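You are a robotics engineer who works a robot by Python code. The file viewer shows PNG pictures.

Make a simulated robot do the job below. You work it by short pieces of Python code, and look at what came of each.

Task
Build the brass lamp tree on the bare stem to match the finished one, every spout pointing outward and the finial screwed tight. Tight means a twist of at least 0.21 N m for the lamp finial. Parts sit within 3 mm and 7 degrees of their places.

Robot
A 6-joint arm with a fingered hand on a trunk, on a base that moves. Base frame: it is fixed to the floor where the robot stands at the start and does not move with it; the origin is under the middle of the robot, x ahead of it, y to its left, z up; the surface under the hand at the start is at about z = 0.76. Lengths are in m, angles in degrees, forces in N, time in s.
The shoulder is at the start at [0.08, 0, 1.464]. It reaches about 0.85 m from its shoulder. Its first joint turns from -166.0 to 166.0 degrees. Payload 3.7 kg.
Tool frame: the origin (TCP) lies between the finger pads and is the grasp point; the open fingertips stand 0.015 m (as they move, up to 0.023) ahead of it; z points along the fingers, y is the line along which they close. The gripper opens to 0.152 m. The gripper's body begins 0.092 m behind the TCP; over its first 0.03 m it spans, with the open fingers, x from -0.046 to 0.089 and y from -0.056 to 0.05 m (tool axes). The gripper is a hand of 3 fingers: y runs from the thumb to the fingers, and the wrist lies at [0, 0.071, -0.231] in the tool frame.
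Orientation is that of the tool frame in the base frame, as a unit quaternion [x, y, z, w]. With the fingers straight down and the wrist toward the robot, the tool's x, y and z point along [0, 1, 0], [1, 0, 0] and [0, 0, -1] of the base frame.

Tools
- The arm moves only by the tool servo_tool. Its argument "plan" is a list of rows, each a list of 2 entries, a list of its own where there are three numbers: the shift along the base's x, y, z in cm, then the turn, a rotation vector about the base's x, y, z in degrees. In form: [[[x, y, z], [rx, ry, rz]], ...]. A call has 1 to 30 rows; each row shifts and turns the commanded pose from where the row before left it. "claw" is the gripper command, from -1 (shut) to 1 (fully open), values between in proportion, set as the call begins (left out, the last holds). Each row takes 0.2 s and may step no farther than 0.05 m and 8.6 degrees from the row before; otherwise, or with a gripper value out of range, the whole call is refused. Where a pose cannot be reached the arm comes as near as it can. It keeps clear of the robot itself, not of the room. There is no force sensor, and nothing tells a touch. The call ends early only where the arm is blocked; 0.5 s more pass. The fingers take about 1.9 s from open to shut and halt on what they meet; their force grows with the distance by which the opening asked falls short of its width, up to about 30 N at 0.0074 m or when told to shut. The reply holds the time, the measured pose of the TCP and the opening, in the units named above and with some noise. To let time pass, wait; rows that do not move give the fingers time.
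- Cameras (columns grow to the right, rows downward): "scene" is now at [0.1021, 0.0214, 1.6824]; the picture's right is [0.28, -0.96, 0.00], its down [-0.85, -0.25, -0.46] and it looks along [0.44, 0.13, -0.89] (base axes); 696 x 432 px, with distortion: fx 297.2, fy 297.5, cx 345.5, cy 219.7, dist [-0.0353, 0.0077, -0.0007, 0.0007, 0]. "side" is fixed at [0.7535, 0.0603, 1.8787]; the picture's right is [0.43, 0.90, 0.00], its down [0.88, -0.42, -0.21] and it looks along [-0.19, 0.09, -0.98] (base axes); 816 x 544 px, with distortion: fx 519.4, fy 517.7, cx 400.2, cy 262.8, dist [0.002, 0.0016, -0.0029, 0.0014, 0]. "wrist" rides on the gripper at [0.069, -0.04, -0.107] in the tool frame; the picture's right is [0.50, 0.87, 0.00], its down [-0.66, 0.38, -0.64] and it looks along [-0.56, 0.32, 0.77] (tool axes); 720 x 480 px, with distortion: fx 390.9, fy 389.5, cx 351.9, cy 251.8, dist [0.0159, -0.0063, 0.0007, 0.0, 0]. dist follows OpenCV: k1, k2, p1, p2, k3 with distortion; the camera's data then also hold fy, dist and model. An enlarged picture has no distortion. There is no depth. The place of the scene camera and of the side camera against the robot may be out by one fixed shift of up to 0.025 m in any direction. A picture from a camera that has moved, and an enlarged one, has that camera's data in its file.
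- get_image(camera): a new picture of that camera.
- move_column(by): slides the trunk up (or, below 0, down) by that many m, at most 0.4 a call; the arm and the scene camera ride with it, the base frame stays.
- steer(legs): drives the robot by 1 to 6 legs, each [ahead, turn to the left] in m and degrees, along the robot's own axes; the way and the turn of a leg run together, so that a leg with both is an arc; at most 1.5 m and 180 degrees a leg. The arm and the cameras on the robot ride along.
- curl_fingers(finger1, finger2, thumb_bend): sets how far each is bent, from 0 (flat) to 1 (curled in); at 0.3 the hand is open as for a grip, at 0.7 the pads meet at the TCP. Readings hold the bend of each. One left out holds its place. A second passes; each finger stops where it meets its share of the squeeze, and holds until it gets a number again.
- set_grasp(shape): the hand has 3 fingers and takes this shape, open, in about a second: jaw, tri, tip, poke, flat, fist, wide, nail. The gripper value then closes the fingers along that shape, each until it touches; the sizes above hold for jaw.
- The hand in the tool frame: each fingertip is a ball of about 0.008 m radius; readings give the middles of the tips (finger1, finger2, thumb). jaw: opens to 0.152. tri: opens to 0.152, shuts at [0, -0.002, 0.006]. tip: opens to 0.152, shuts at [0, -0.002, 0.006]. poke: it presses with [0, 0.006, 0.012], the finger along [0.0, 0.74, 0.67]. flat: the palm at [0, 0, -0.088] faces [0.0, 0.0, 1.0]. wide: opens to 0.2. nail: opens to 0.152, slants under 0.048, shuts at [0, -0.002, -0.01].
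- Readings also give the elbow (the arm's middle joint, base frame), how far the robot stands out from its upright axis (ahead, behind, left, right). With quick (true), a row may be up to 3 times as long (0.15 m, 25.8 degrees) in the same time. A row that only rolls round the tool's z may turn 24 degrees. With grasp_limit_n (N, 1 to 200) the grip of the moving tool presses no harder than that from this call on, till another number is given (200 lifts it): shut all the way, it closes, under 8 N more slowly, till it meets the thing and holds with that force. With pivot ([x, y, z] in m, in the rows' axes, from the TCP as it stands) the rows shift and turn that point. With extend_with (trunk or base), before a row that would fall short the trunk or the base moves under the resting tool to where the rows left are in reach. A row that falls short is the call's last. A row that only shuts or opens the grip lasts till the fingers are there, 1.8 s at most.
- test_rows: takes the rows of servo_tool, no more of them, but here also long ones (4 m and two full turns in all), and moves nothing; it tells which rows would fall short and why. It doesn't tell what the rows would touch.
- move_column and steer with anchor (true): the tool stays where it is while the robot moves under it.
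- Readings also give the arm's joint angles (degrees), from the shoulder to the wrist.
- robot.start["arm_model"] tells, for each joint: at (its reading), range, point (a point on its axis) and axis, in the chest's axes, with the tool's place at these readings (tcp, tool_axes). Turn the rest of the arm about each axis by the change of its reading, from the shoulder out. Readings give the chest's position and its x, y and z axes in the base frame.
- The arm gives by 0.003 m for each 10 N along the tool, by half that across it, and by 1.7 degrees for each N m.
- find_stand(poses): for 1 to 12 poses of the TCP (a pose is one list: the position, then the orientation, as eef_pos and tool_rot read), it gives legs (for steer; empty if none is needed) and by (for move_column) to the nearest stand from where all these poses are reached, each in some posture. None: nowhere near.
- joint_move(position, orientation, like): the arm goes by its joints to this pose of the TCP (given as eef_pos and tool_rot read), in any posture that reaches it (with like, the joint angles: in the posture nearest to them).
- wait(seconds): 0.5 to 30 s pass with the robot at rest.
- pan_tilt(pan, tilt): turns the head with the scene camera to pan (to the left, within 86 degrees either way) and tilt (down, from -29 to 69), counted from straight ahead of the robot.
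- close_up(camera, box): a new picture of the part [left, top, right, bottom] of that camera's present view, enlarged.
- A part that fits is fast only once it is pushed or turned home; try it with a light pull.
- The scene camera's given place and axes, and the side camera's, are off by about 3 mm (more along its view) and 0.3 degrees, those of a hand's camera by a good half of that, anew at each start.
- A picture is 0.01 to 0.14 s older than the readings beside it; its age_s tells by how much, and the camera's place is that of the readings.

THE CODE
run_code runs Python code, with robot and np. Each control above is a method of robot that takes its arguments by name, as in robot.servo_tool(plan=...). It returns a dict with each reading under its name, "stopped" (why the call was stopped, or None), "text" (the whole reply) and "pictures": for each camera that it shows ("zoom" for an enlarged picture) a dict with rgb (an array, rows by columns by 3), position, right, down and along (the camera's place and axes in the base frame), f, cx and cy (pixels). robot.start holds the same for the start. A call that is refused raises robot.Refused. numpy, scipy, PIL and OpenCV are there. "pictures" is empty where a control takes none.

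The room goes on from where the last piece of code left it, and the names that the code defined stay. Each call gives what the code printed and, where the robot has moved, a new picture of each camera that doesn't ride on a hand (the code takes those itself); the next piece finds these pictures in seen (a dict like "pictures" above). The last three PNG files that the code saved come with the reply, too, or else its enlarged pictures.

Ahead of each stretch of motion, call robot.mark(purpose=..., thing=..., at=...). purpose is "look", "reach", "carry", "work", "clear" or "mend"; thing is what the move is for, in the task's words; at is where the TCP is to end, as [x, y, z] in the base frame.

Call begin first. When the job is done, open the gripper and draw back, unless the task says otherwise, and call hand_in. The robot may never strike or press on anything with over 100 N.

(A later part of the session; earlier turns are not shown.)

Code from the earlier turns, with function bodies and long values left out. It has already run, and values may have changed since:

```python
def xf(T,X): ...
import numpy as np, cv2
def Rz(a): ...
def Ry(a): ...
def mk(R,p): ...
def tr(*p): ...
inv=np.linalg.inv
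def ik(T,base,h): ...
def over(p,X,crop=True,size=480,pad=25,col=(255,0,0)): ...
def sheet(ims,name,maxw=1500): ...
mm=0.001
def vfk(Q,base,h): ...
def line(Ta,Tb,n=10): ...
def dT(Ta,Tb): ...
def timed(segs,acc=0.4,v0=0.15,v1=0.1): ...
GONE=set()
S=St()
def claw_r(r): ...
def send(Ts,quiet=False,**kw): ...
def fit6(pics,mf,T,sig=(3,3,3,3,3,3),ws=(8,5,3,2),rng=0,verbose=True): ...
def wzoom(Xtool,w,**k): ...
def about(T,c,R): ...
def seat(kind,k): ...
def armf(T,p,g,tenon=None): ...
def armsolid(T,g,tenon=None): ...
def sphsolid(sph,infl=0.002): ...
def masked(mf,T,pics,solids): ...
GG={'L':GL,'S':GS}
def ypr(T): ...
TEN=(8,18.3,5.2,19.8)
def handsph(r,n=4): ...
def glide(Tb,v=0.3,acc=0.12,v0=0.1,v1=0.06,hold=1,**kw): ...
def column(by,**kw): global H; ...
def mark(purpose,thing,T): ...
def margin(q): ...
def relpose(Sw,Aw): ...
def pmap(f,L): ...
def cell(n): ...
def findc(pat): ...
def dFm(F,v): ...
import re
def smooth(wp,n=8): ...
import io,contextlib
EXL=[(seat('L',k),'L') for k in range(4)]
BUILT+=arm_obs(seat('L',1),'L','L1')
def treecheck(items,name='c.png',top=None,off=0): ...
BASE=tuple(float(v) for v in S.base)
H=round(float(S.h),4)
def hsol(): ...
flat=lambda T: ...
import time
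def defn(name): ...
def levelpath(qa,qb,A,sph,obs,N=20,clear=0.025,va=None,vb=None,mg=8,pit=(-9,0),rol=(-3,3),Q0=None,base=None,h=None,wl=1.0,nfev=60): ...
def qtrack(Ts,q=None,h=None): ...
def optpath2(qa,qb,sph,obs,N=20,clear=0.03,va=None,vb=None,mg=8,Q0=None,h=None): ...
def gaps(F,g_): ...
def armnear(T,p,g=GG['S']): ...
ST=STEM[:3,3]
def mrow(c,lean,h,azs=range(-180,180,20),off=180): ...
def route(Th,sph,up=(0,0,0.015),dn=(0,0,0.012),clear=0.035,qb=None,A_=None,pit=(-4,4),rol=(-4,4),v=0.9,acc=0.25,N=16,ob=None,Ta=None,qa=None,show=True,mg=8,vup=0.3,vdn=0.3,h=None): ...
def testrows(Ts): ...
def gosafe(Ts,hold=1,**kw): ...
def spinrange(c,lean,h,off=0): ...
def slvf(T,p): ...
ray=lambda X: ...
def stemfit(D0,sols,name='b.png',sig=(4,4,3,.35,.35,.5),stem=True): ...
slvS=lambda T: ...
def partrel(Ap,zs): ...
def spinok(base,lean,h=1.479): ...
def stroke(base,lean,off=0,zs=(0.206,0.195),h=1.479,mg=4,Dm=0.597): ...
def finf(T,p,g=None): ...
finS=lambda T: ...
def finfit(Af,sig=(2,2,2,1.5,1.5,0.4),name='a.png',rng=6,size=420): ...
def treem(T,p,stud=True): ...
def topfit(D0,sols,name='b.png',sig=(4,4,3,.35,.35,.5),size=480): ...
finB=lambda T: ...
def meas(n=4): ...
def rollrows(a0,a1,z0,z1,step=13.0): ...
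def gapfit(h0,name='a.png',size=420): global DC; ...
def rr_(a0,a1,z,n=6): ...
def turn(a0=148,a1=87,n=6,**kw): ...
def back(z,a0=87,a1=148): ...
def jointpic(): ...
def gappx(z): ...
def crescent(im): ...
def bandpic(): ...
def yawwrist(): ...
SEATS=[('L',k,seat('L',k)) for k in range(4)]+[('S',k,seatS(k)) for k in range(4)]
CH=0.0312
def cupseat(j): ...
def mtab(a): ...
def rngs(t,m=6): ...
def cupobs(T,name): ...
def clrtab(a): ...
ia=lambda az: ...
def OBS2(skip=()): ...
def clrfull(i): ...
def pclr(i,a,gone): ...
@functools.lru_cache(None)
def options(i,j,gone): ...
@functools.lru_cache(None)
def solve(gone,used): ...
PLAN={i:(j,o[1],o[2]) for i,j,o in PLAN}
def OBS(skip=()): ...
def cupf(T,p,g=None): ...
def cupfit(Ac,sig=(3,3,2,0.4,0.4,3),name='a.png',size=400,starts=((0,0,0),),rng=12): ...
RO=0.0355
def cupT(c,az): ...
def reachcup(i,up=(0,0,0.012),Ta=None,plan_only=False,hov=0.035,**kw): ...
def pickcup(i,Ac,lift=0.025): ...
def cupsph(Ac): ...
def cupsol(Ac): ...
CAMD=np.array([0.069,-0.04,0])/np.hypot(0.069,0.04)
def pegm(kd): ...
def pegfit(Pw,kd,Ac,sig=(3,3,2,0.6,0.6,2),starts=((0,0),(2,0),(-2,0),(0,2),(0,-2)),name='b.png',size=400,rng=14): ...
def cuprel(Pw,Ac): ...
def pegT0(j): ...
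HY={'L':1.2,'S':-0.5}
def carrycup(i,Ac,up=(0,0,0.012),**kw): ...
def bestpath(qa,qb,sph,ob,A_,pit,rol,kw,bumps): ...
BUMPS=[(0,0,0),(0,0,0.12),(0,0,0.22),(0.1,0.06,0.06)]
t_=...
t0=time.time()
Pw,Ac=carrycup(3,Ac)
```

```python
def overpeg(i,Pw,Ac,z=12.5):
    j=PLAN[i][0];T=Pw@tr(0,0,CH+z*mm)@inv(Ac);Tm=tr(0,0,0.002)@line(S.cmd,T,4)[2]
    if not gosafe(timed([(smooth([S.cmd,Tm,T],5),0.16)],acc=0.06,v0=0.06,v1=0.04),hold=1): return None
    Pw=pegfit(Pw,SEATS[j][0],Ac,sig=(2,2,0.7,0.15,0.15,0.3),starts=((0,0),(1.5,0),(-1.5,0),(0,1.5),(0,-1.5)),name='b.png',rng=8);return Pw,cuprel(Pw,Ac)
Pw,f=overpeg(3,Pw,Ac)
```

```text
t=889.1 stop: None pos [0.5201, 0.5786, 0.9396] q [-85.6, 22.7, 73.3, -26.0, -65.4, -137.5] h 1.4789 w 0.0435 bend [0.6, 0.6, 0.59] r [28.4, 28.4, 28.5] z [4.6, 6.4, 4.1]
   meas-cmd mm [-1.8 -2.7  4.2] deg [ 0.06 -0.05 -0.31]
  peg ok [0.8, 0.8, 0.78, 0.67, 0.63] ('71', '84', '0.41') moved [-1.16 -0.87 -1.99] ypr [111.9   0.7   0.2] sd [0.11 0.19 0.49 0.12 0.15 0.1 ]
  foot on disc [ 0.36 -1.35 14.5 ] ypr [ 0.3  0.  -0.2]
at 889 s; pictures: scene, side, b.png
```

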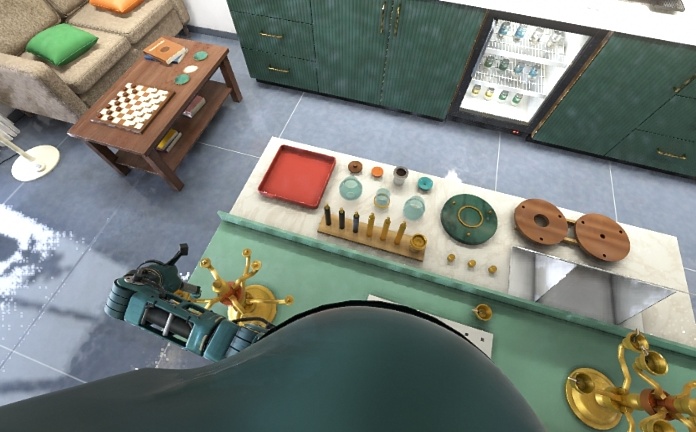

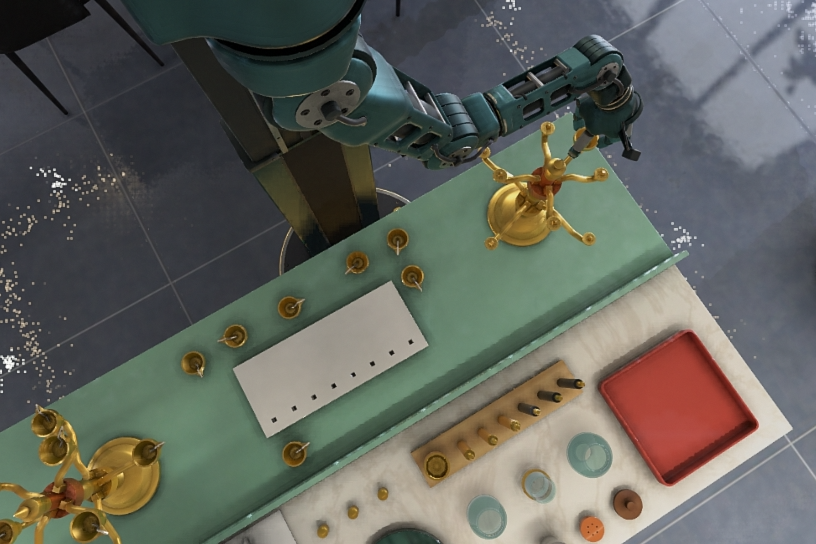

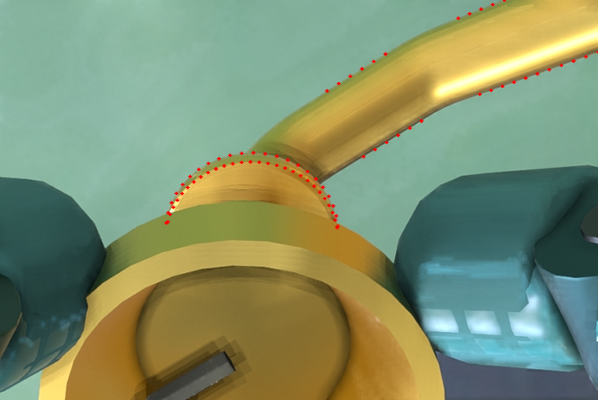

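```python
def stepdown(i,Pw,Ac,f,zto,k=0.75,name='b.png'):
    j=PLAN[i][0];d0=dT(S.cmd,S.T)[0];lat=[-k*f[0],-k*f[1]];dz=zto-f[2];T0=S.cmd;n=max(2,int(round(abs(dz)/3)))
    Ts=[T0]+[dFm(Pw,[lat[0],lat[1],dz*u/n])@T0 for u in range(1,n+1)];send(Ts+[Ts[-1]],quiet=True);d1=dT(S.cmd,S.T)[0]
    A0=Ac;Ac=cupfit(Ac,sig=(2,2,2,2,2,2),name=None,rng=6);ch=relpose(A0,Ac)
    Pw=pegfit(tr(0,0,-(d1-d0)[2])@Pw,SEATS[j][0],Ac,sig=(2,2,0.7,0.15,0.15,0.3),starts=((0,0),(1.5,0),(-1.5,0),(0,1.5),(0,-1.5)),name=None,rng=8);sheet([S.im,S.imp],name,maxw=1300)
    print('  meas-cmd',(d1*1000).round(1),'change',((d1-d0)*1000).round(1),'grip change',ch.round(1));return Pw,Ac,cuprel(Pw,Ac)
Pw,Ac,f=stepdown(3,Pw,Ac,f,6)
```

```text
cup ok 0.93 ('121', '128', '0.14') in tool [-0.25 -0.24  0.35] world tilt [-0.2  0.6] yaw 112.2 sd [0.05 0.08 0.14 0.17 0.17 0.16]
  peg ok [0.75, 0.75, 0.75, 0.71, 0.39] ('58', '74', '0.30') moved [-0.29  0.43 -2.06] ypr [111.9   0.7   0.3] sd [0.13 0.21 0.53 0.11 0.15 0.1 ]
  meas-cmd [-1.5 -2.7  2.7] change [ 0.3 -0.1 -1.5] grip change [ 0.  -0.  -0.1  0.1 -0.1  0. ]
  foot on disc [-0.31 -0.42  6.45] ypr [ 0.3 -0.  -0.3]
at 890 s; pictures: scene, side, b.png
```

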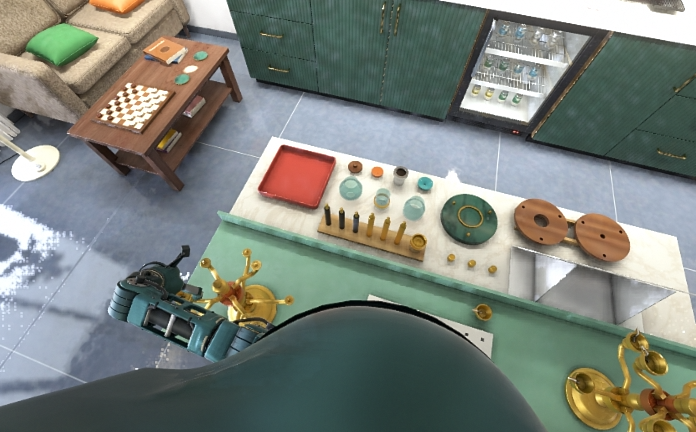

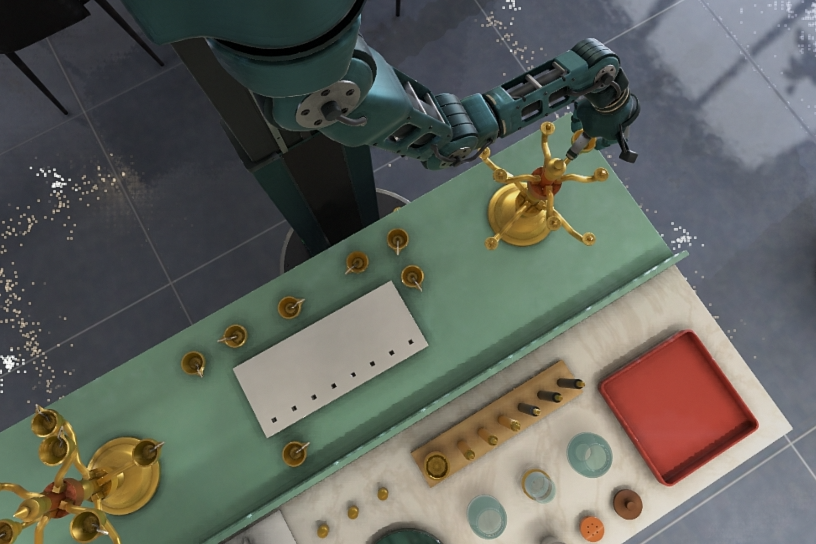

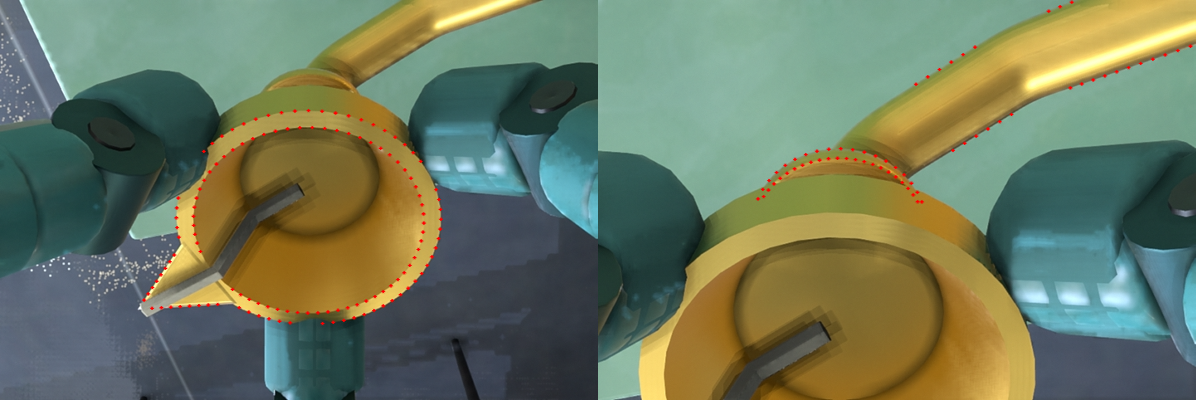

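```python
Pw,Ac,f=stepdown(3,Pw,Ac,f,-1.2,k=0.5)
def discs(ks=(0,2,3),kd='L'):
    b=io.StringIO()
    with contextlib.redirect_stdout(b): treecheck([(seat('L',k)@mk(Ry(1.0),[0,0,0]),'L') for k in ks] if False else [e for e in EXL],None if False else 'c.png')
    print('  '+' | '.join(re.findall(r'(L -?\d+) disc off \(radial, tangential\) (\[.*?\])',b.getvalue()) and ['%s %s'%a for a in re.findall(r'(L -?\d+) disc off \(radial, tangential\) (\[.*?\])',b.getvalue())]))
discs()
mark('work','brass hub',about(S.cmd,ST,Rz(-2.2)))
T00=S.cmd.copy();Tn=about(T00,ST+[0.003,0.003,0],Rz(-2.2));d0=dT(S.cmd,S.T)[0]
send(line(S.cmd,Tn,3)+[Tn],quiet=True);print(((dT(S.cmd,S.T)[0]-d0)@Pw[:3,:3]*1000).round(1));discs();Ac=cupfit(Ac,sig=(2,2,2,2,2,2),name=None,rng=6)
```

```text
cup ok 0.92 ('122', '130', '0.16') in tool [-0.28 -0.28  0.33] world tilt [-0.5  1. ] yaw 112.2 sd [0.05 0.08 0.14 0.16 0.17 0.16]
  peg ok [0.58, 0.57, 0.57, 0.57, 0.56] ('34', '58', '0.11') moved [-0.41 -0.27 -1.05] ypr [111.7   0.7   0.3] sd [0.15 0.22 0.52 0.13 0.15 0.1 ]
  meas-cmd [-3.5 -1.6  3.4] change [-2.   1.1  0.8] grip change [ 0.  -0.   0.  -0.1  0.5  0.1]
  foot on disc [-0.3  -0.76  0.63] ypr [ 0.5  0.5 -0.3]
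  L 21 [0.58 1.63] | L 111 [11.83 -2.38] | L -159 [0.36 3.74] | L -69 [2.24 2.64]
[-1.2 -0.3  0.1]
  L 21 [0.52 0.68] | L 111 [11.49 -4.76] | L -159 [-0.15  4.88] | L -69 [2.21 2.5 ]
  cup ok 0.92 ('122', '131', '0.15') in tool [-0.4  -0.07 -0.04] world tilt [-0.2  1.1] yaw 110.0 sd [0.05 0.08 0.14 0.16 0.16 0.16]
at 893 s; pictures: scene, side, b.png, c.png
```

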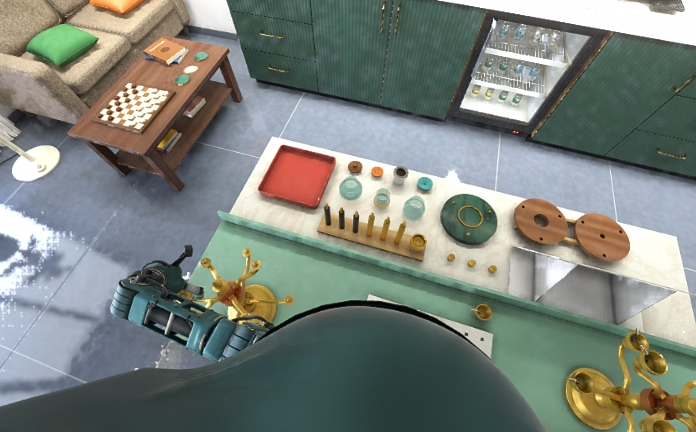

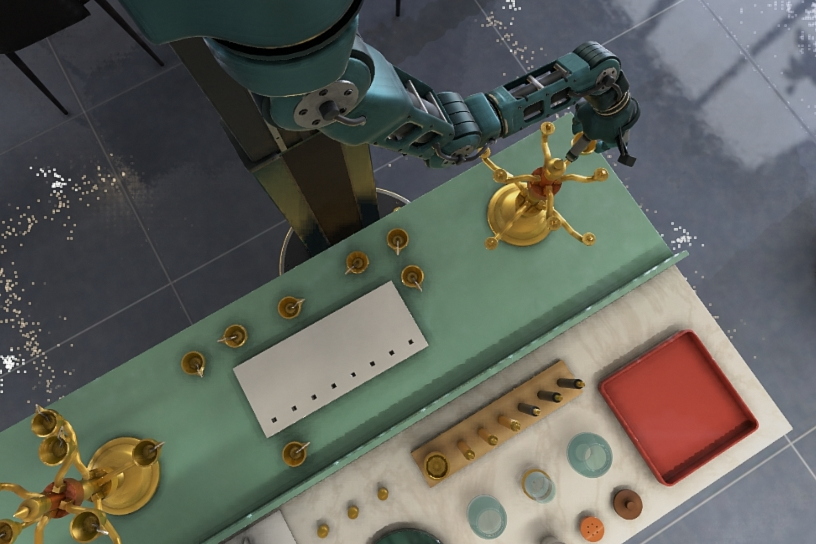

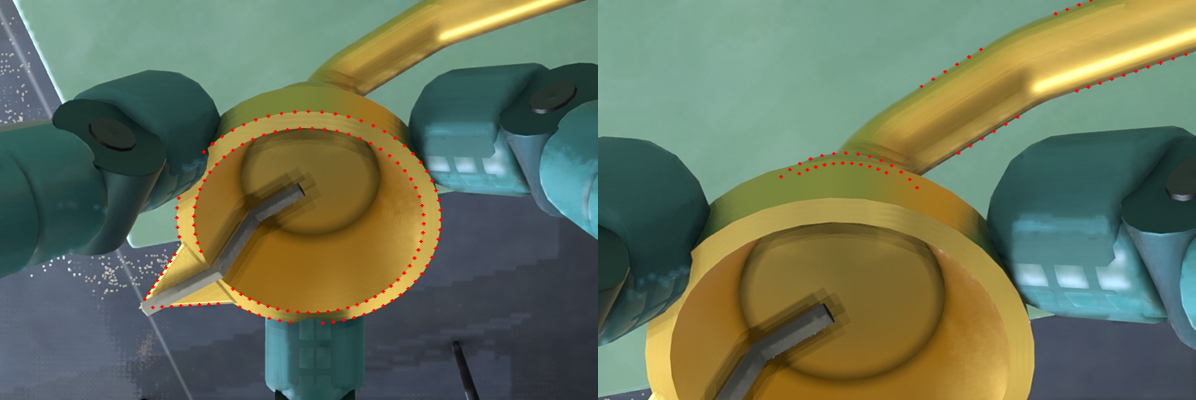

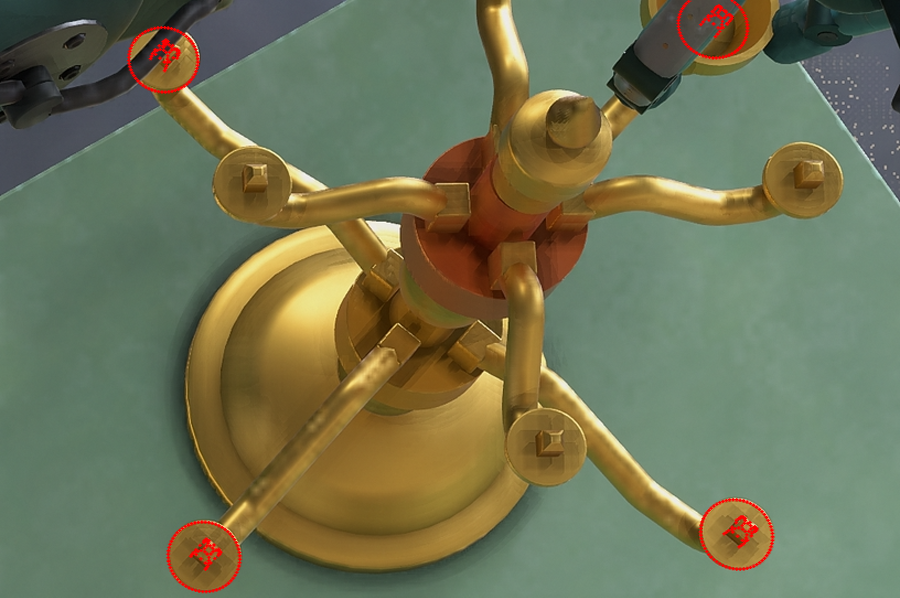

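```python
Tn=about(T00,ST+[0.003,0.003,0],Rz(-3.7))
send(line(S.cmd,Tn,2)+[Tn],quiet=True);print(((dT(S.cmd,S.T)[0]-d0)@Pw[:3,:3]*1000).round(1));discs();Ac=cupfit(Ac,sig=(2,2,2,2,2,2),name=None,rng=6)
```

```text
[-1.5  0.9  1.6]
  L 21 [0.52 0.57] | L 111 [ 7.53 -6.6 ] | L -159 [-0.17  4.77] | L -69 [2.12 2.42]
  cup ok 0.92 ('122', '131', '0.15') in tool [-0.37  0.24 -0.26] world tilt [-0.   0.9] yaw 108.4 sd [0.05 0.08 0.14 0.16 0.16 0.16]
at 894 s; pictures: scene, side, c.png
```

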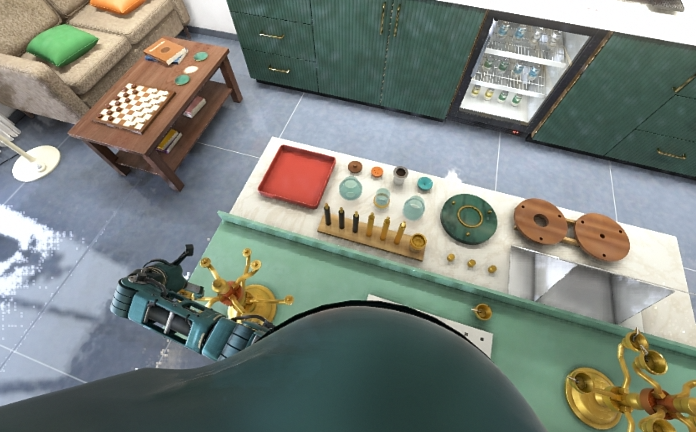

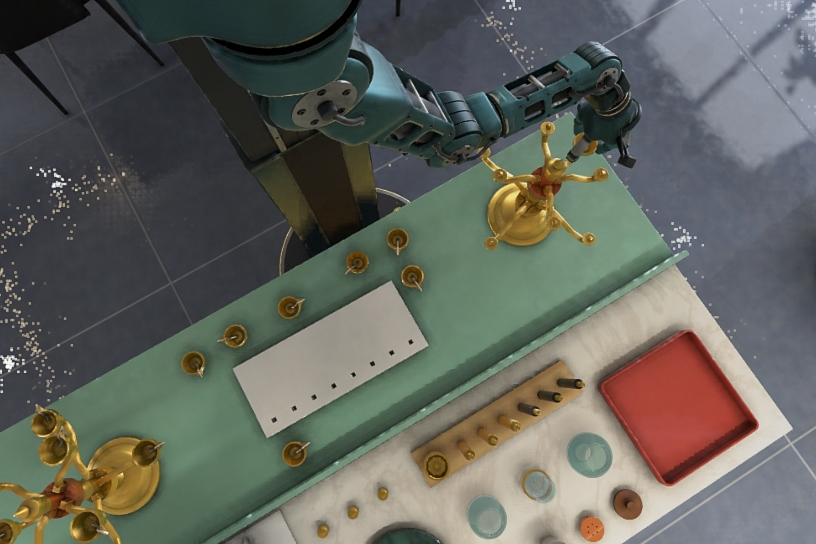

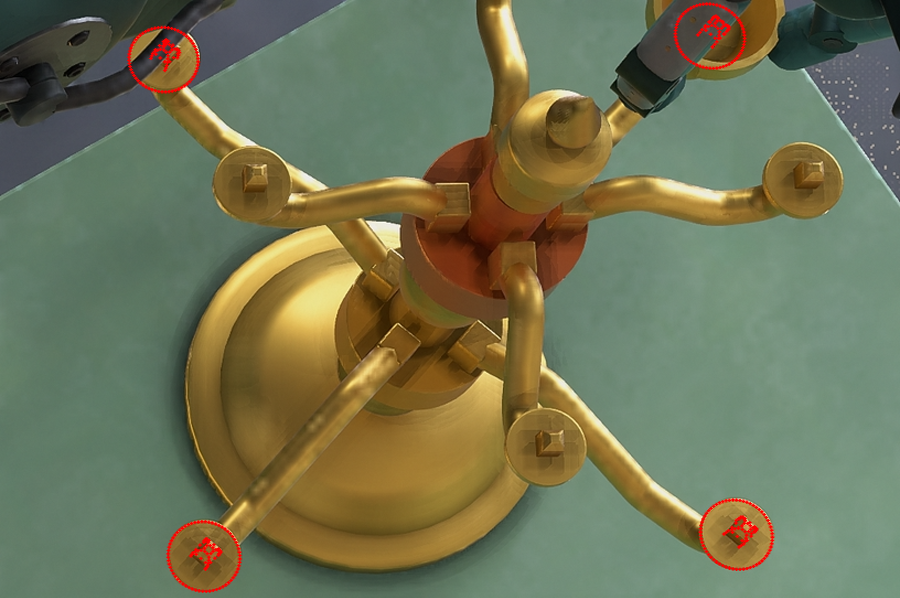

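```python
import time
t0=time.time()
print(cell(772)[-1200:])
print([ (n) for n in ['Pw','Ac','f','T00'] if n in globals()])
print('meas-cmd',(dT(S.cmd,S.T)[0]*1000).round(1))
Tn=about(T00,ST+[.003,.003,0],Rz(-0.9))
mark('work','cup',Tn)
send(line(S.cmd,Tn,4)+[Tn],quiet=True)
d0=dT(S.cmd,S.T)[0];print('neutral meas-cmd',(d0*1000).round(1))
A0=cupfit(Ac,sig=(2,2,2,2,2,2),name=None,rng=6)
Tu=tr(0,0,0.0035)@Tn
send([Tn,tr(0,0,0.002)@Tn,Tu,Tu],quiet=True)
d1=dT(S.cmd,S.T)[0];print('pulled meas-cmd',(d1*1000).round(1),'change',((d1-d0)*1000).round(1))
A1=cupfit(A0,sig=(2,2,2,2,2,2),name='a.png',rng=6);print(relpose(A0,A1).round(1))
print(time.time()-t0)
```

```text
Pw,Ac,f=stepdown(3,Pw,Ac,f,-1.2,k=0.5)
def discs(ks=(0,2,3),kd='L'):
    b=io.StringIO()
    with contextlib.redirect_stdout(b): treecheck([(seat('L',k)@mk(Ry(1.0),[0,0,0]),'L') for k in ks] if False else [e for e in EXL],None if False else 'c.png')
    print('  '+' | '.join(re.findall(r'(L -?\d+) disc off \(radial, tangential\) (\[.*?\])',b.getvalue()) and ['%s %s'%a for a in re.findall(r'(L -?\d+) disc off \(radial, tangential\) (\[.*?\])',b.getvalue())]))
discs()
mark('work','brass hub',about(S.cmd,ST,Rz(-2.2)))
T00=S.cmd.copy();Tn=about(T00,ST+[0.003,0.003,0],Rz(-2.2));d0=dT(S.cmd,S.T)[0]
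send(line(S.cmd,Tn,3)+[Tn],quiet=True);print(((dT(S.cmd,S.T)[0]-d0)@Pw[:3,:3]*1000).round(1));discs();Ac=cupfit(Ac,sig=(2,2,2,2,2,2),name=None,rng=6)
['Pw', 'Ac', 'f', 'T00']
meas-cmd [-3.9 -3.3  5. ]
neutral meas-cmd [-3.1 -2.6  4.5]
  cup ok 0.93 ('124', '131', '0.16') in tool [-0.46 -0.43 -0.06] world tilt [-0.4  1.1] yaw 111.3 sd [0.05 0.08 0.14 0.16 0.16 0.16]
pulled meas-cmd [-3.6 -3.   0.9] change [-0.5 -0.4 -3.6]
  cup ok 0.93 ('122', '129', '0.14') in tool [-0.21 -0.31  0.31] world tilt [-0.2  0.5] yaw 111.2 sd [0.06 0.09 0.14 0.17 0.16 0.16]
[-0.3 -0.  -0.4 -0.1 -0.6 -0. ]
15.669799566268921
at 897 s; pictures: scene, side, a.png
```

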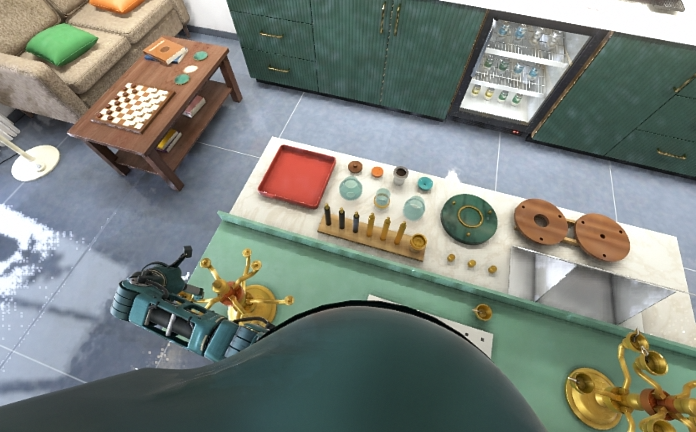

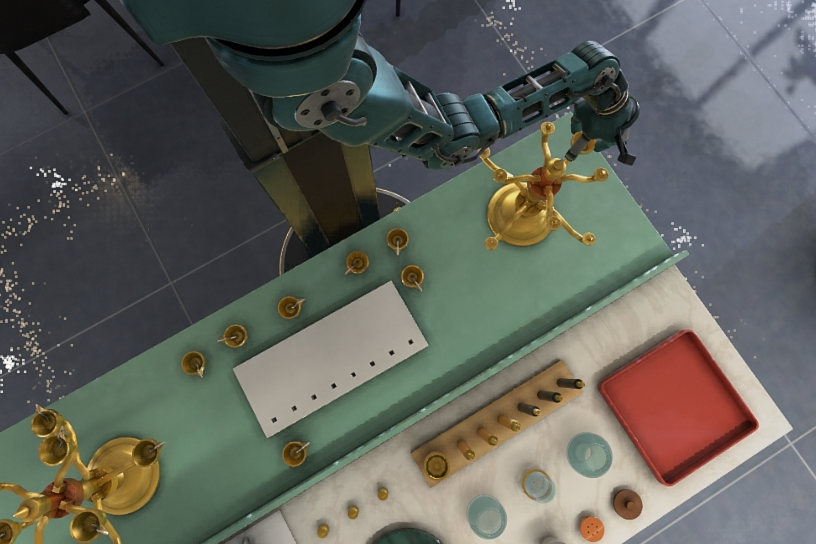

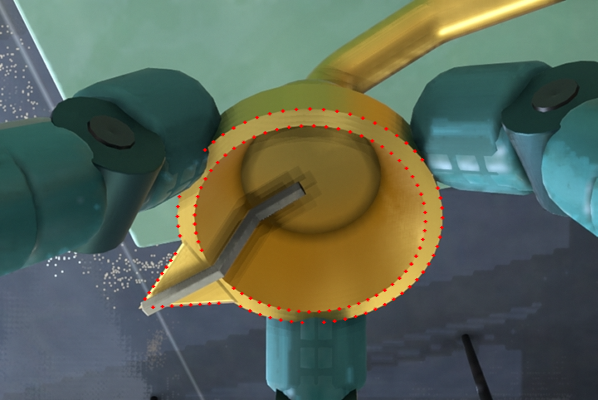

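```python
import os
print(os.cpu_count(), len(os.sched_getaffinity(0)))
mark('clear','cup',tr(0,0,0.035)@S.cmd)
T=tr(0,0,-0.0015)@S.cmd
send([S.cmd,T,T,T],quiet=True,claw=claw_r(RO))
print((S.rt*1000).round(1),(dT(S.cmd,S.T)[0]*1000).round(1))
A2=cupfit(A1,sig=(2,2,2,2,2,2),name='a.png',rng=6)
W=S.T@A2;print('cup vs seat',(inv(cupseat(1))@W)[:3,3].round(4)*1000,ypr(W),ypr(cupseat(1)))
BUILT.extend(cupobs(cupseat(1),'C1'))
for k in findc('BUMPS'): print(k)
import inspect
print(BUMPS)
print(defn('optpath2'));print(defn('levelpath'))
```

```text
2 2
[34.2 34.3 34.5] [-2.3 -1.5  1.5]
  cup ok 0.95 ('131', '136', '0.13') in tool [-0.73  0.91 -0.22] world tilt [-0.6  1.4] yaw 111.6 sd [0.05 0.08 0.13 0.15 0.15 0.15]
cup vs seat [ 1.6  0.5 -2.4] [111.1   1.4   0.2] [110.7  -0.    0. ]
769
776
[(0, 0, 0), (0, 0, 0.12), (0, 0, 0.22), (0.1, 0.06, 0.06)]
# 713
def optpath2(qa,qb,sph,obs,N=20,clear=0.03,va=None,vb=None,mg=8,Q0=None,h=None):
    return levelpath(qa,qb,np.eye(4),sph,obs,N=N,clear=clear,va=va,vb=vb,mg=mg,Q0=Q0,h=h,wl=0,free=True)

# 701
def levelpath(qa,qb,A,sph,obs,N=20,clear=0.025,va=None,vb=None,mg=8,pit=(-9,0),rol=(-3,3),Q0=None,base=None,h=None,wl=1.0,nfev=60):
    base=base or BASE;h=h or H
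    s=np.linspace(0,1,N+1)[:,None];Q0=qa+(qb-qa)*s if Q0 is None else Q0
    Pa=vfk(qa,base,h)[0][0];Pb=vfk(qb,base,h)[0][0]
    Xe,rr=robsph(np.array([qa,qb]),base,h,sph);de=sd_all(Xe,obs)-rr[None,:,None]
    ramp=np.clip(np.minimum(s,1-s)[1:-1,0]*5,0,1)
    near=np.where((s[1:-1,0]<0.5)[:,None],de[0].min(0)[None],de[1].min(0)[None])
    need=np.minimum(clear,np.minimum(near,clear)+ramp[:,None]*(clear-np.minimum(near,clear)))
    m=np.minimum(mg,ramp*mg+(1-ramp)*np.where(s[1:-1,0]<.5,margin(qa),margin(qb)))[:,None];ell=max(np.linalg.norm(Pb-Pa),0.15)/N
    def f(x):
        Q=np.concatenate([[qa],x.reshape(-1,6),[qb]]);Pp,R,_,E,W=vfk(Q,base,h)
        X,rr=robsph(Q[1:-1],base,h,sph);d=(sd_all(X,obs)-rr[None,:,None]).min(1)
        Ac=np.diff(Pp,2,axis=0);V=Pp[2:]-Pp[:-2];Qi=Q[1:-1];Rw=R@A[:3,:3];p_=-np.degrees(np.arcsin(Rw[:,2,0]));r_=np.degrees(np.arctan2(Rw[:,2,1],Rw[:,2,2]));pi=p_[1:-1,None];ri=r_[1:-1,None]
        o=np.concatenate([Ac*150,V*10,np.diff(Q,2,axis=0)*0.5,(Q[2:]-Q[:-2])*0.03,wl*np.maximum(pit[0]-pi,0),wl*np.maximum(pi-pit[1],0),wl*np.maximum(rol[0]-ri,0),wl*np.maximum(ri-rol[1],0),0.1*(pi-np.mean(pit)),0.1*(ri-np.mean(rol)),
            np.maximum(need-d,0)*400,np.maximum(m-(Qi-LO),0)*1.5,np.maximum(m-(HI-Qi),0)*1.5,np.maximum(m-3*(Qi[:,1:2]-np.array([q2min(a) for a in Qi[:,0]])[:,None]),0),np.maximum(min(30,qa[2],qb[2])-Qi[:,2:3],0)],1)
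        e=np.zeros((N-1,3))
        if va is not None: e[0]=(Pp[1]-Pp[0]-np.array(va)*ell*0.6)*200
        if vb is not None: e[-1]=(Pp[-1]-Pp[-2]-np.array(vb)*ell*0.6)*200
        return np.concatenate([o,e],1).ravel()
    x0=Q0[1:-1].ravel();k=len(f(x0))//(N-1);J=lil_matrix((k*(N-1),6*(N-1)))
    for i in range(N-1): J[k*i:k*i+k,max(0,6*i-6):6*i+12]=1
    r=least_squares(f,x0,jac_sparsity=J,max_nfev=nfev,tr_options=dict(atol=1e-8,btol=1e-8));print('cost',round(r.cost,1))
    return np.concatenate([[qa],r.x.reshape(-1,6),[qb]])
at 898 s; pictures: scene, side, a.png
```

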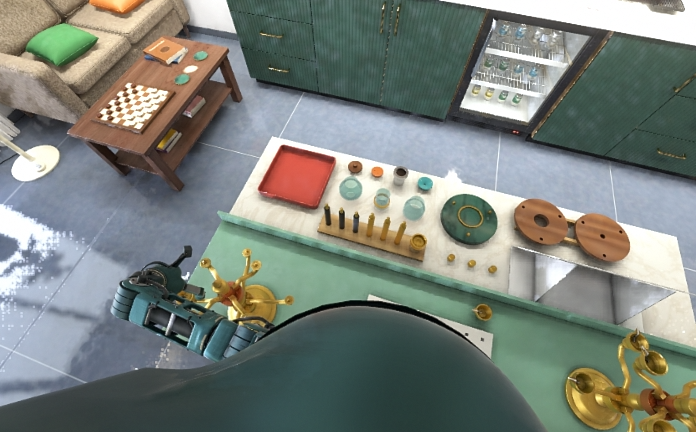

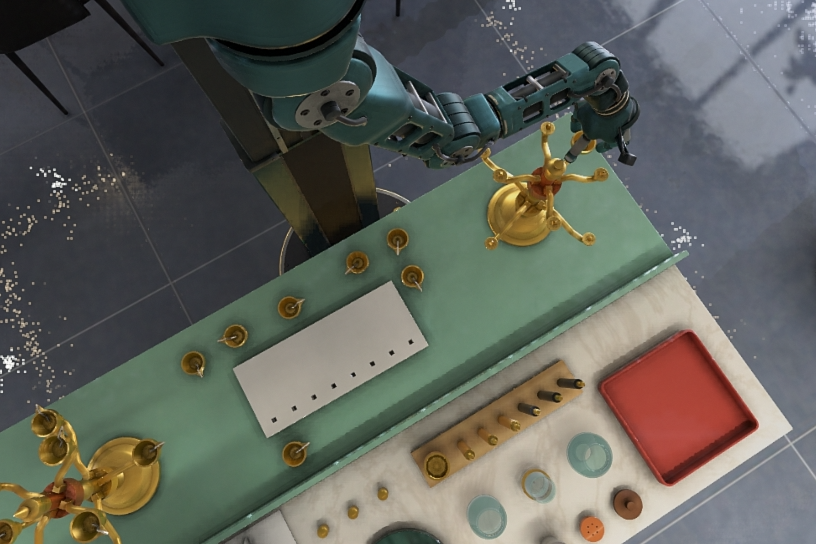

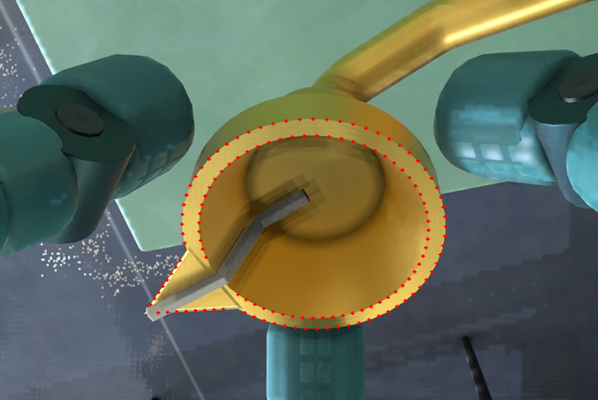

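```python
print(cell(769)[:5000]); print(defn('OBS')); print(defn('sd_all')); print(len(OBS()))
```

```text
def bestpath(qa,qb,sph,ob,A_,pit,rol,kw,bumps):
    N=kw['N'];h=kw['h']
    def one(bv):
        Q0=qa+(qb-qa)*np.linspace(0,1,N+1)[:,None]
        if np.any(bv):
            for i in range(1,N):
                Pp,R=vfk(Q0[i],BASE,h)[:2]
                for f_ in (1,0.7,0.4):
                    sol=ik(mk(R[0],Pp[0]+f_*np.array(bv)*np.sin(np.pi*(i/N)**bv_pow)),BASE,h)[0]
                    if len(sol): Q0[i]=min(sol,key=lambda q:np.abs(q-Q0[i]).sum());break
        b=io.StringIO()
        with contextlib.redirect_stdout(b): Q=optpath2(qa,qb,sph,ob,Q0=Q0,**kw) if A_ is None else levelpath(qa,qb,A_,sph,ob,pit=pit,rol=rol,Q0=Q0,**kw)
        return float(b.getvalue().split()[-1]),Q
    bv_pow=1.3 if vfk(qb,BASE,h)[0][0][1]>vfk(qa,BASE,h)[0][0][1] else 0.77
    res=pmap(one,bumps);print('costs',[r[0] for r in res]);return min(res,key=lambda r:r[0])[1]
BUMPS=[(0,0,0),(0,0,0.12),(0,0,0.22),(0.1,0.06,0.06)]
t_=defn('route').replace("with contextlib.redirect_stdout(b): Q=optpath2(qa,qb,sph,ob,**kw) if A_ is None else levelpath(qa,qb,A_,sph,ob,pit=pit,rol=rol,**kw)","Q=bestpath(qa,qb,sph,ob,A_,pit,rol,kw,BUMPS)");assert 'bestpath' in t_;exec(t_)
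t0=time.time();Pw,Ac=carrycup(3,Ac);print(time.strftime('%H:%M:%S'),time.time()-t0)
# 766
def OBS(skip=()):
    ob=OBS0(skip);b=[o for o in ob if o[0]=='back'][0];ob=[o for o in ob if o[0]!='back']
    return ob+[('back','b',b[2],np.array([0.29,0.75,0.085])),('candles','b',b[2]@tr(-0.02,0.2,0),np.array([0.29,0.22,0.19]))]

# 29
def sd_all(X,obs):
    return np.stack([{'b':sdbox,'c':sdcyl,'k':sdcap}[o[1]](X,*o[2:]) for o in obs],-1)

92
at 898 s; pictures: none, as the robot has not moved
```

```python
t0=time.time()
route0=route
def route(*a,**k):
    global BUMPS
    for BUMPS in ([(0,0,0),(0,0,0.15)],[(0,0,0.24),(0.1,0.06,0.06)]):
        Ts,ok=route0(*a,**k)
        if ok: break
    return Ts,ok
class J: pass
J.stage=0;J.up=(0,0,0.03)
def docup(i,budget=200,until=99):
    t0=time.time();j=PLAN[i][0]
    while J.stage<min(until,7):
        if time.time()-t0>budget and J.stage in (0,2): print('PAUSE at',J.stage);return False
        s=J.stage
        if s==0:
            J.Ac=reachcup(i,up=J.up)
            if J.Ac is None or S.ok<0.6: print('STOP reach');J.stage=0 if J.Ac is None else 1;return False
        if s==1:
            A=pickcup(i,J.Ac)
            if A is None: print('STOP pick');return False
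            J.Ac=A
            if S.ok<0.6 or np.abs(A[:3,3]).max()>0.005: print('STOP after pick');J.stage=2;return False
        if s==2:
            Pw,J.Ac=carrycup(i,J.Ac)
            if Pw is None: print('STOP carry');return False
            J.Pw=Pw;e=(Pw[:3,3]-(tr(-dT(S.cmd,S.T)[0])@pegT0(j))[:3,3])*1000;print('  peg vs map',e.round(1))
            if np.abs(e).max()>5.5: print('STOP peg');J.stage=3;return False
        if s==3:
            r=overpeg(i,J.Pw,J.Ac)
            if r is None: print('STOP over');return False
            J.Pw,J.f=r
            if np.abs(J.f[:2]).max()>3.5: print('STOP lateral');J.stage=4;return False
        if s==4:
            J.d0=dT(S.cmd,S.T)[0];A0=J.Ac;J.Pw,J.Ac,J.f=stepdown(i,J.Pw,J.Ac,J.f,6)
            if (dT(S.cmd,S.T)[0]-J.d0)[2]>0.0025 or J.f[2]>8.5 or np.abs(J.f[:2]).max()>2.5: print('STOP blocked?');J.stage=5;return False
        if s==5:
            J.Pw,J.Ac,J.f=stepdown(i,J.Pw,J.Ac,J.f,-1.5,k=0.5)
            if J.f[2]>1.8: print('STOP not home');J.stage=6;return False
        if s==6:
            d0=dT(S.cmd,S.T)[0];ld=max(0,d0[2]-J.d0[2]);T0=S.cmd;Tu=tr(0,0,ld+0.002)@T0;mark('work','cup',Tu)
            send([T0,line(T0,Tu,2)[1],Tu,Tu],quiet=True);d1=dT(S.cmd,S.T)[0];A=cupfit(J.Ac,sig=(2,2,2,2,2,2),name=None,rng=6)
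            rise=(Tu[2,3]-T0[2,3]+d1[2]-d0[2])*1000;print('  pull %.1f hand rose %.1f'%((ld+0.002)*1000,rise),'grip',relpose(J.Ac,A).round(1));J.Ac=A
            if rise>2.2: print('STOP came up');J.stage=5;J.f=np.array(J.f,float);J.f[2]+=rise;return False
            mark('clear','cup',tr(0,0,0.03)@S.cmd);T=tr(0,0,-0.0015)@S.cmd;send([S.cmd,T,T,T],quiet=True,claw=claw_r(RO))
            A=cupfit(J.Ac,sig=(2,2,2,2,2,2),name='a.png',rng=6);W=S.T@A;print('  cup vs seat',((inv(cupseat(j))@W)[:3,3]*1000).round(1),ypr(W).round(1),ypr(cupseat(j)).round(1),'r',(S.rt*1000).round(1))
            BUILT.extend(cupobs(cupseat(j),'C%d'%j))
        J.stage+=1;print('== stage',J.stage,'%.0f s'%(time.time()-t0))
    if J.stage>=7: J.stage=0;print('DONE',i);return True
docup(0);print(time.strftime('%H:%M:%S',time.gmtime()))
```

```text
costs [22.4, 22.5]
 rows 18 len 0.62 margin 13 jump 12 q5 -95.0 -62.0 clr ends 1 22 inner 27 C1 zmax 1.061 tilt 0 qb [-125.  -37.  105.  -41.  -77.  -71.]
True [[0.52, 0.58, 0.92], [0.51, 0.55, 1.03], [0.45, 0.35, 1.02], [0.5, 0.19, 0.88]]
t=902.3 stop: None pos [0.5064, 0.1747, 0.828] q [-128.2, -37.4, 106.0, -40.4, -79.4, -69.0] h 1.4789 w 0.0558 bend [0.56, 0.56, 0.55] r [36.1, 35.6, 35.2] z [6.2, 5.8, 6.3]
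   meas-cmd mm [-1.7 -1.4  2.8] deg [ 0.2  -0.11 -0.35]
  cup ok 0.97 ('133', '136', '0.10') in tool [ 1.75  0.46 37.88] world tilt [0.  0.2] yaw -25.2 sd [0.08 0.02 0.16 0.19 0.21 0.12]
== stage 1 41 s
t=903.6 stop: None pos [0.5066, 0.1716, 0.7916] q [-130.6, -34.6, 96.1, -40.9, -75.1, -62.9] h 1.4789 w 0.0558 bend [0.56, 0.56, 0.55] r [36.1, 35.6, 35.2] z [6.2, 5.8, 6.3]
   meas-cmd mm [-2.1 -2.8  2.8] deg [ 0.26 -0.    0.02]
  cup ok 0.97 ('134', '136', '0.12') in tool [-1.32 -0.81  3.09] world tilt [0.  0.2] yaw -25.4 sd [0.08 0.02 0.12 0.15 0.16 0.1 ]
  r [28.3 30.1 29.3]
t=906.5 stop: None pos [0.5071, 0.1727, 0.8159] q [-129.3, -36.6, 102.5, -40.6, -77.8, -66.8] h 1.4789 w 0.0427 bend [0.6, 0.59, 0.58] r [26.2, 28.7, 29.3] z [5.6, 6.1, 6.1]
   meas-cmd mm [-1.5 -2.9  3.3] deg [ 0.15  0.05 -0.08]
  cup ok 0.97 ('123', '125', '0.12') in tool [ 0.5  -1.44  0.78] world tilt [0.6 0.6] yaw -26.7 sd [0.09 0.03 0.14 0.17 0.18 0.1 ]
== stage 2 57 s
costs [4.9, 4.9]
 rows 14 len 0.29 margin 9 jump 7 q5 -106.0 -75.0 clr ends 19 9 inner 35 S2d zmax 0.972 tilt 2 qb [ -72.   -6.  112.  -41.  -98. -105.]
True [[0.51, 0.18, 0.81], [0.52, 0.19, 0.86], [0.59, 0.28, 0.96]]
t=910.2 stop: None pos [0.6121, 0.3416, 0.9451] q [-72.4, -6.3, 112.3, -41.1, -98.4, -104.7] h 1.4789 w 0.043 bend [0.61, 0.6, 0.58] r [26.2, 28.7, 29.3] z [5.6, 6.1, 6.1]
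   meas-cmd mm [-1.5 -2.   2. ] deg [ 0.04  0.01 -0.1 ]
  cup ok 0.94 ('119', '125', '0.16') in tool [ 0.34 -1.41  0.86] world tilt [0.1 0. ] yaw -68.3 sd [0.1  0.03 0.15 0.18 0.2  0.12]
  peg ok [0.94, 0.94, 0.94, 0.75, 0.56] ('82', '82', '0.59') moved [ 0.26 -1.4  -1.02] ypr [-67.9   1.7   0.2] sd [0.09 0.02 0.25 0.4  0.46 1.01]
  foot on disc [-18.18   1.12  19.27] ypr [-0.4 -1.7 -0.3]
  peg vs map [ 0.3 -1.4 -1. ]
== stage 3 108 s
t=911.7 stop: None pos [0.6176, 0.3226, 0.9391] q [-69.5, -10.4, 115.0, -39.6, -94.0, -105.0] h 1.4789 w 0.043 bend [0.61, 0.6, 0.58] r [26.2, 28.7, 29.3] z [5.6, 6.1, 6.1]
   meas-cmd mm [-1.9 -3.   3.3] deg [ 0.01 -0.02 -0.07]
  peg ok [0.63, 0.58, 0.53, 0.51, 0.41] ('15', '23', '0.20') moved [ 0.85 -0.36  0.22] ypr [-67.9   1.8   0.2] sd [0.23 0.04 0.63 0.15 0.15 0.3 ]
  foot on disc [-0.65 -0.65 12.26] ypr [-0. -0. -0.]
== stage 4 131 s
  cup ok 0.96 ('121', '124', '0.16') in tool [ 0.5  -1.37  0.92] world tilt [ 0.1 -2. ] yaw -68.0 sd [0.1  0.03 0.15 0.19 0.2  0.11]
  peg ok [0.33, 0.27, 0.14, 0.12] ('2', '6', '0.00') moved [ 0.24 -0.3  -0.35] ypr [-67.9   1.8   0.2] sd [0.29 0.08 0.69 0.15 0.15 0.3 ]
  meas-cmd [-3.4 -2.9  1.3] change [-1.5  0.1 -2. ] grip change [ 0.1 -0.1 -0.1  0.4  0.2 -0.1]
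  foot on disc [-0.48 -0.17  4.26] ypr [-0.1  0.2  0.4]
== stage 5 152 s
  cup ok 0.94 ('117', '122', '0.16') in tool [ 0.49 -1.36  0.99] world tilt [ 0.  -2.4] yaw -68.0 sd [0.09 0.03 0.14 0.19 0.2  0.1 ]
Traceback (most recent call last):
  File "code778", line 50, in <module>
    docup(0);print(time.strftime('%H:%M:%S',time.gmtime()))
    ~~~~~^^^
  File "code778", line 38, in docup
    J.Pw,J.Ac,J.f=stepdown(i,J.Pw,J.Ac,J.f,-1.5,k=0.5)
                  ~~~~~~~~^^^^^^^^^^^^^^^^^^^^^^^^^^^^
  File "code771", line 5, in stepdown
    Pw=pegfit(tr(0,0,-(d1-d0)[2])@Pw,SEATS[j][0],Ac,sig=(2,2,0.7,0.15,0.15,0.3),starts=((0,0),(1.5,0),(-1.5,0),(0,1.5),(0,-1.5)),name=None,rng=8);sheet([S.im,S.imp],name,maxw=1300)
  File "code768", line 20, in pegfit
    n=re.findall(r'(\d+)/(\d+) med ([\d.]+)',b.getvalue())[0];res.append((int(n[0])/int(n[1])-0.1*float(n[2]),T1,sd,mf,n))
      ~~~~~~~~~~~~~~~~~~~~~~~~~~~~~~~~~~~~~~~~~~~~~~~~~~~~^^^
IndexError: list index out of range
at 914 s; pictures: scene, side, a.png, b.png
```

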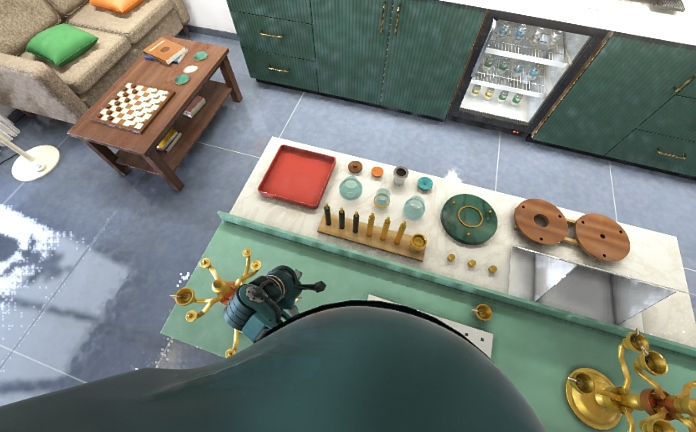

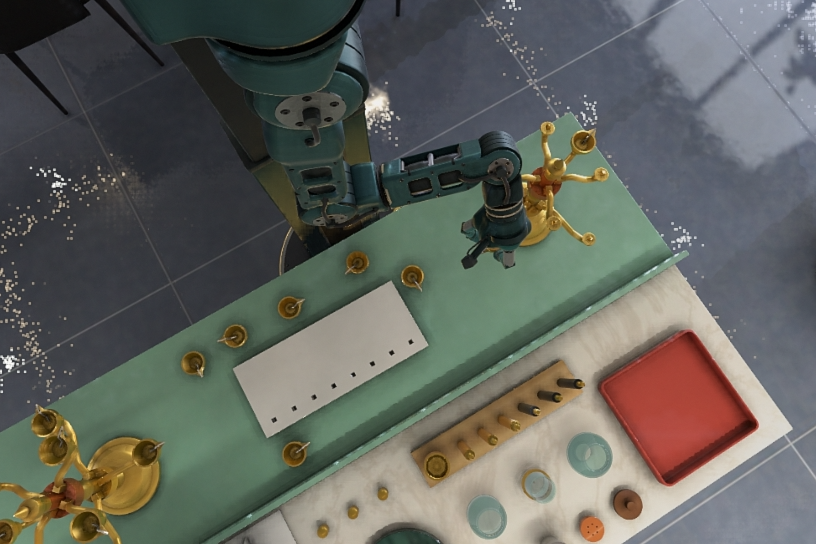

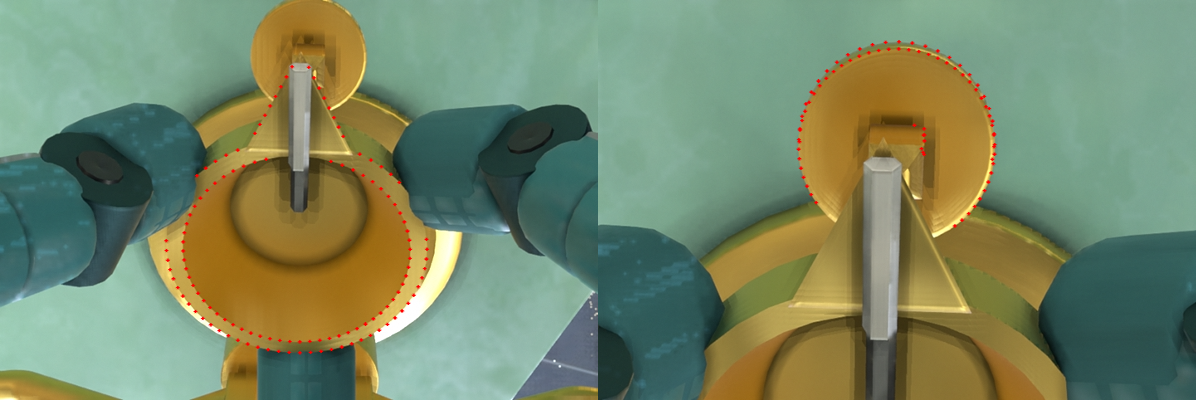

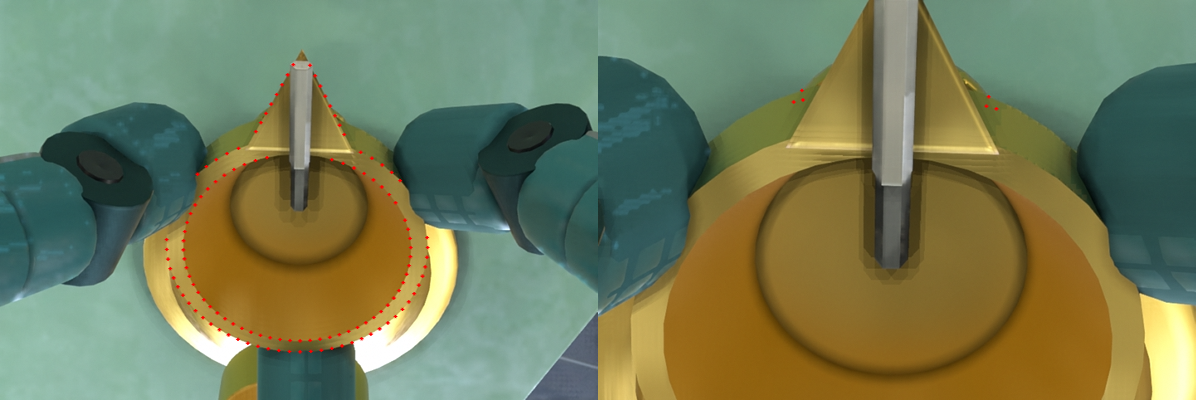

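```python
t0=time.time()
def stepdown(i,Pw,Ac,f,zto,k=0.75,name='b.png'):
    d0=dT(S.cmd,S.T)[0];lat=[-k*f[0],-k*f[1]];dz=zto-f[2];T0=S.cmd;n=max(2,int(round(abs(dz)/3)))
    Ts=[T0]+[dFm(Pw,[lat[0],lat[1],dz*u/n])@T0 for u in range(1,n+1)];send(Ts+[Ts[-1]],quiet=True);d1=dT(S.cmd,S.T)[0]
    A0=Ac;Ac=cupfit(Ac,sig=(2,2,2,2,2,2),name=None,rng=6);ch=relpose(A0,Ac);Pw=tr(0,0,-(d1-d0)[2])@Pw
    print('  meas-cmd',(d1*1000).round(1),'change',((d1-d0)*1000).round(1),'grip change',ch.round(1));return Pw,Ac,cuprel(Pw,Ac)
d1=dT(S.cmd,S.T)[0];print((d1*1000).round(1));J.Pw=tr(0,0,-(d1[2]-0.0013))@J.Pw;J.f=cuprel(J.Pw,J.Ac)
W=S.T@J.Ac;print('cup vs seat',((inv(cupseat(3))@W)[:3,3]*1000).round(1))
if J.f[2]<1.8:
    if d1[2]<0.0038: J.Pw,J.Ac,J.f=stepdown(0,J.Pw,J.Ac,[0,0,0],-2.0,k=0)
    J.d0=np.array([0,0,0.0025]);J.stage=6
    if docup(0): docup(1,budget=150,until=4)
print(time.time()-t0)
```

```text
[-1.8 -2.1  3.4]
  foot on disc [-0.3  -0.08  0.61] ypr [-0.1  0.2  0.4]
cup vs seat [3.1 2.6 0.8]
  cup ok 0.97 ('122', '124', '0.17') in tool [ 0.42 -1.4   0.93] world tilt [ 0.2 -2. ] yaw -68.0 sd [0.09 0.03 0.14 0.18 0.19 0.1 ]
  meas-cmd [-3.1 -2.6  2.2] change [-1.3 -0.5 -1.2] grip change [-0.1  0.1 -0.  -0.   0.  -0. ]
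  foot on disc [-0.32 -0.02 -2.59] ypr [-0.2  0.2  0.4]
  cup ok 0.94 ('118', '123', '0.16') in tool [ 0.46 -1.44  0.91] world tilt [ 0.2 -2.4] yaw -68.1 sd [0.1  0.03 0.15 0.19 0.2  0.1 ]
  pull 2.0 hand rose 2.5 grip [ 0.   0.   0.   0.1  0.3 -0.1]
STOP came up
15.818687915802002
at 916 s; pictures: scene, side, 2837_zoom.png, 2840_zoom.png
```

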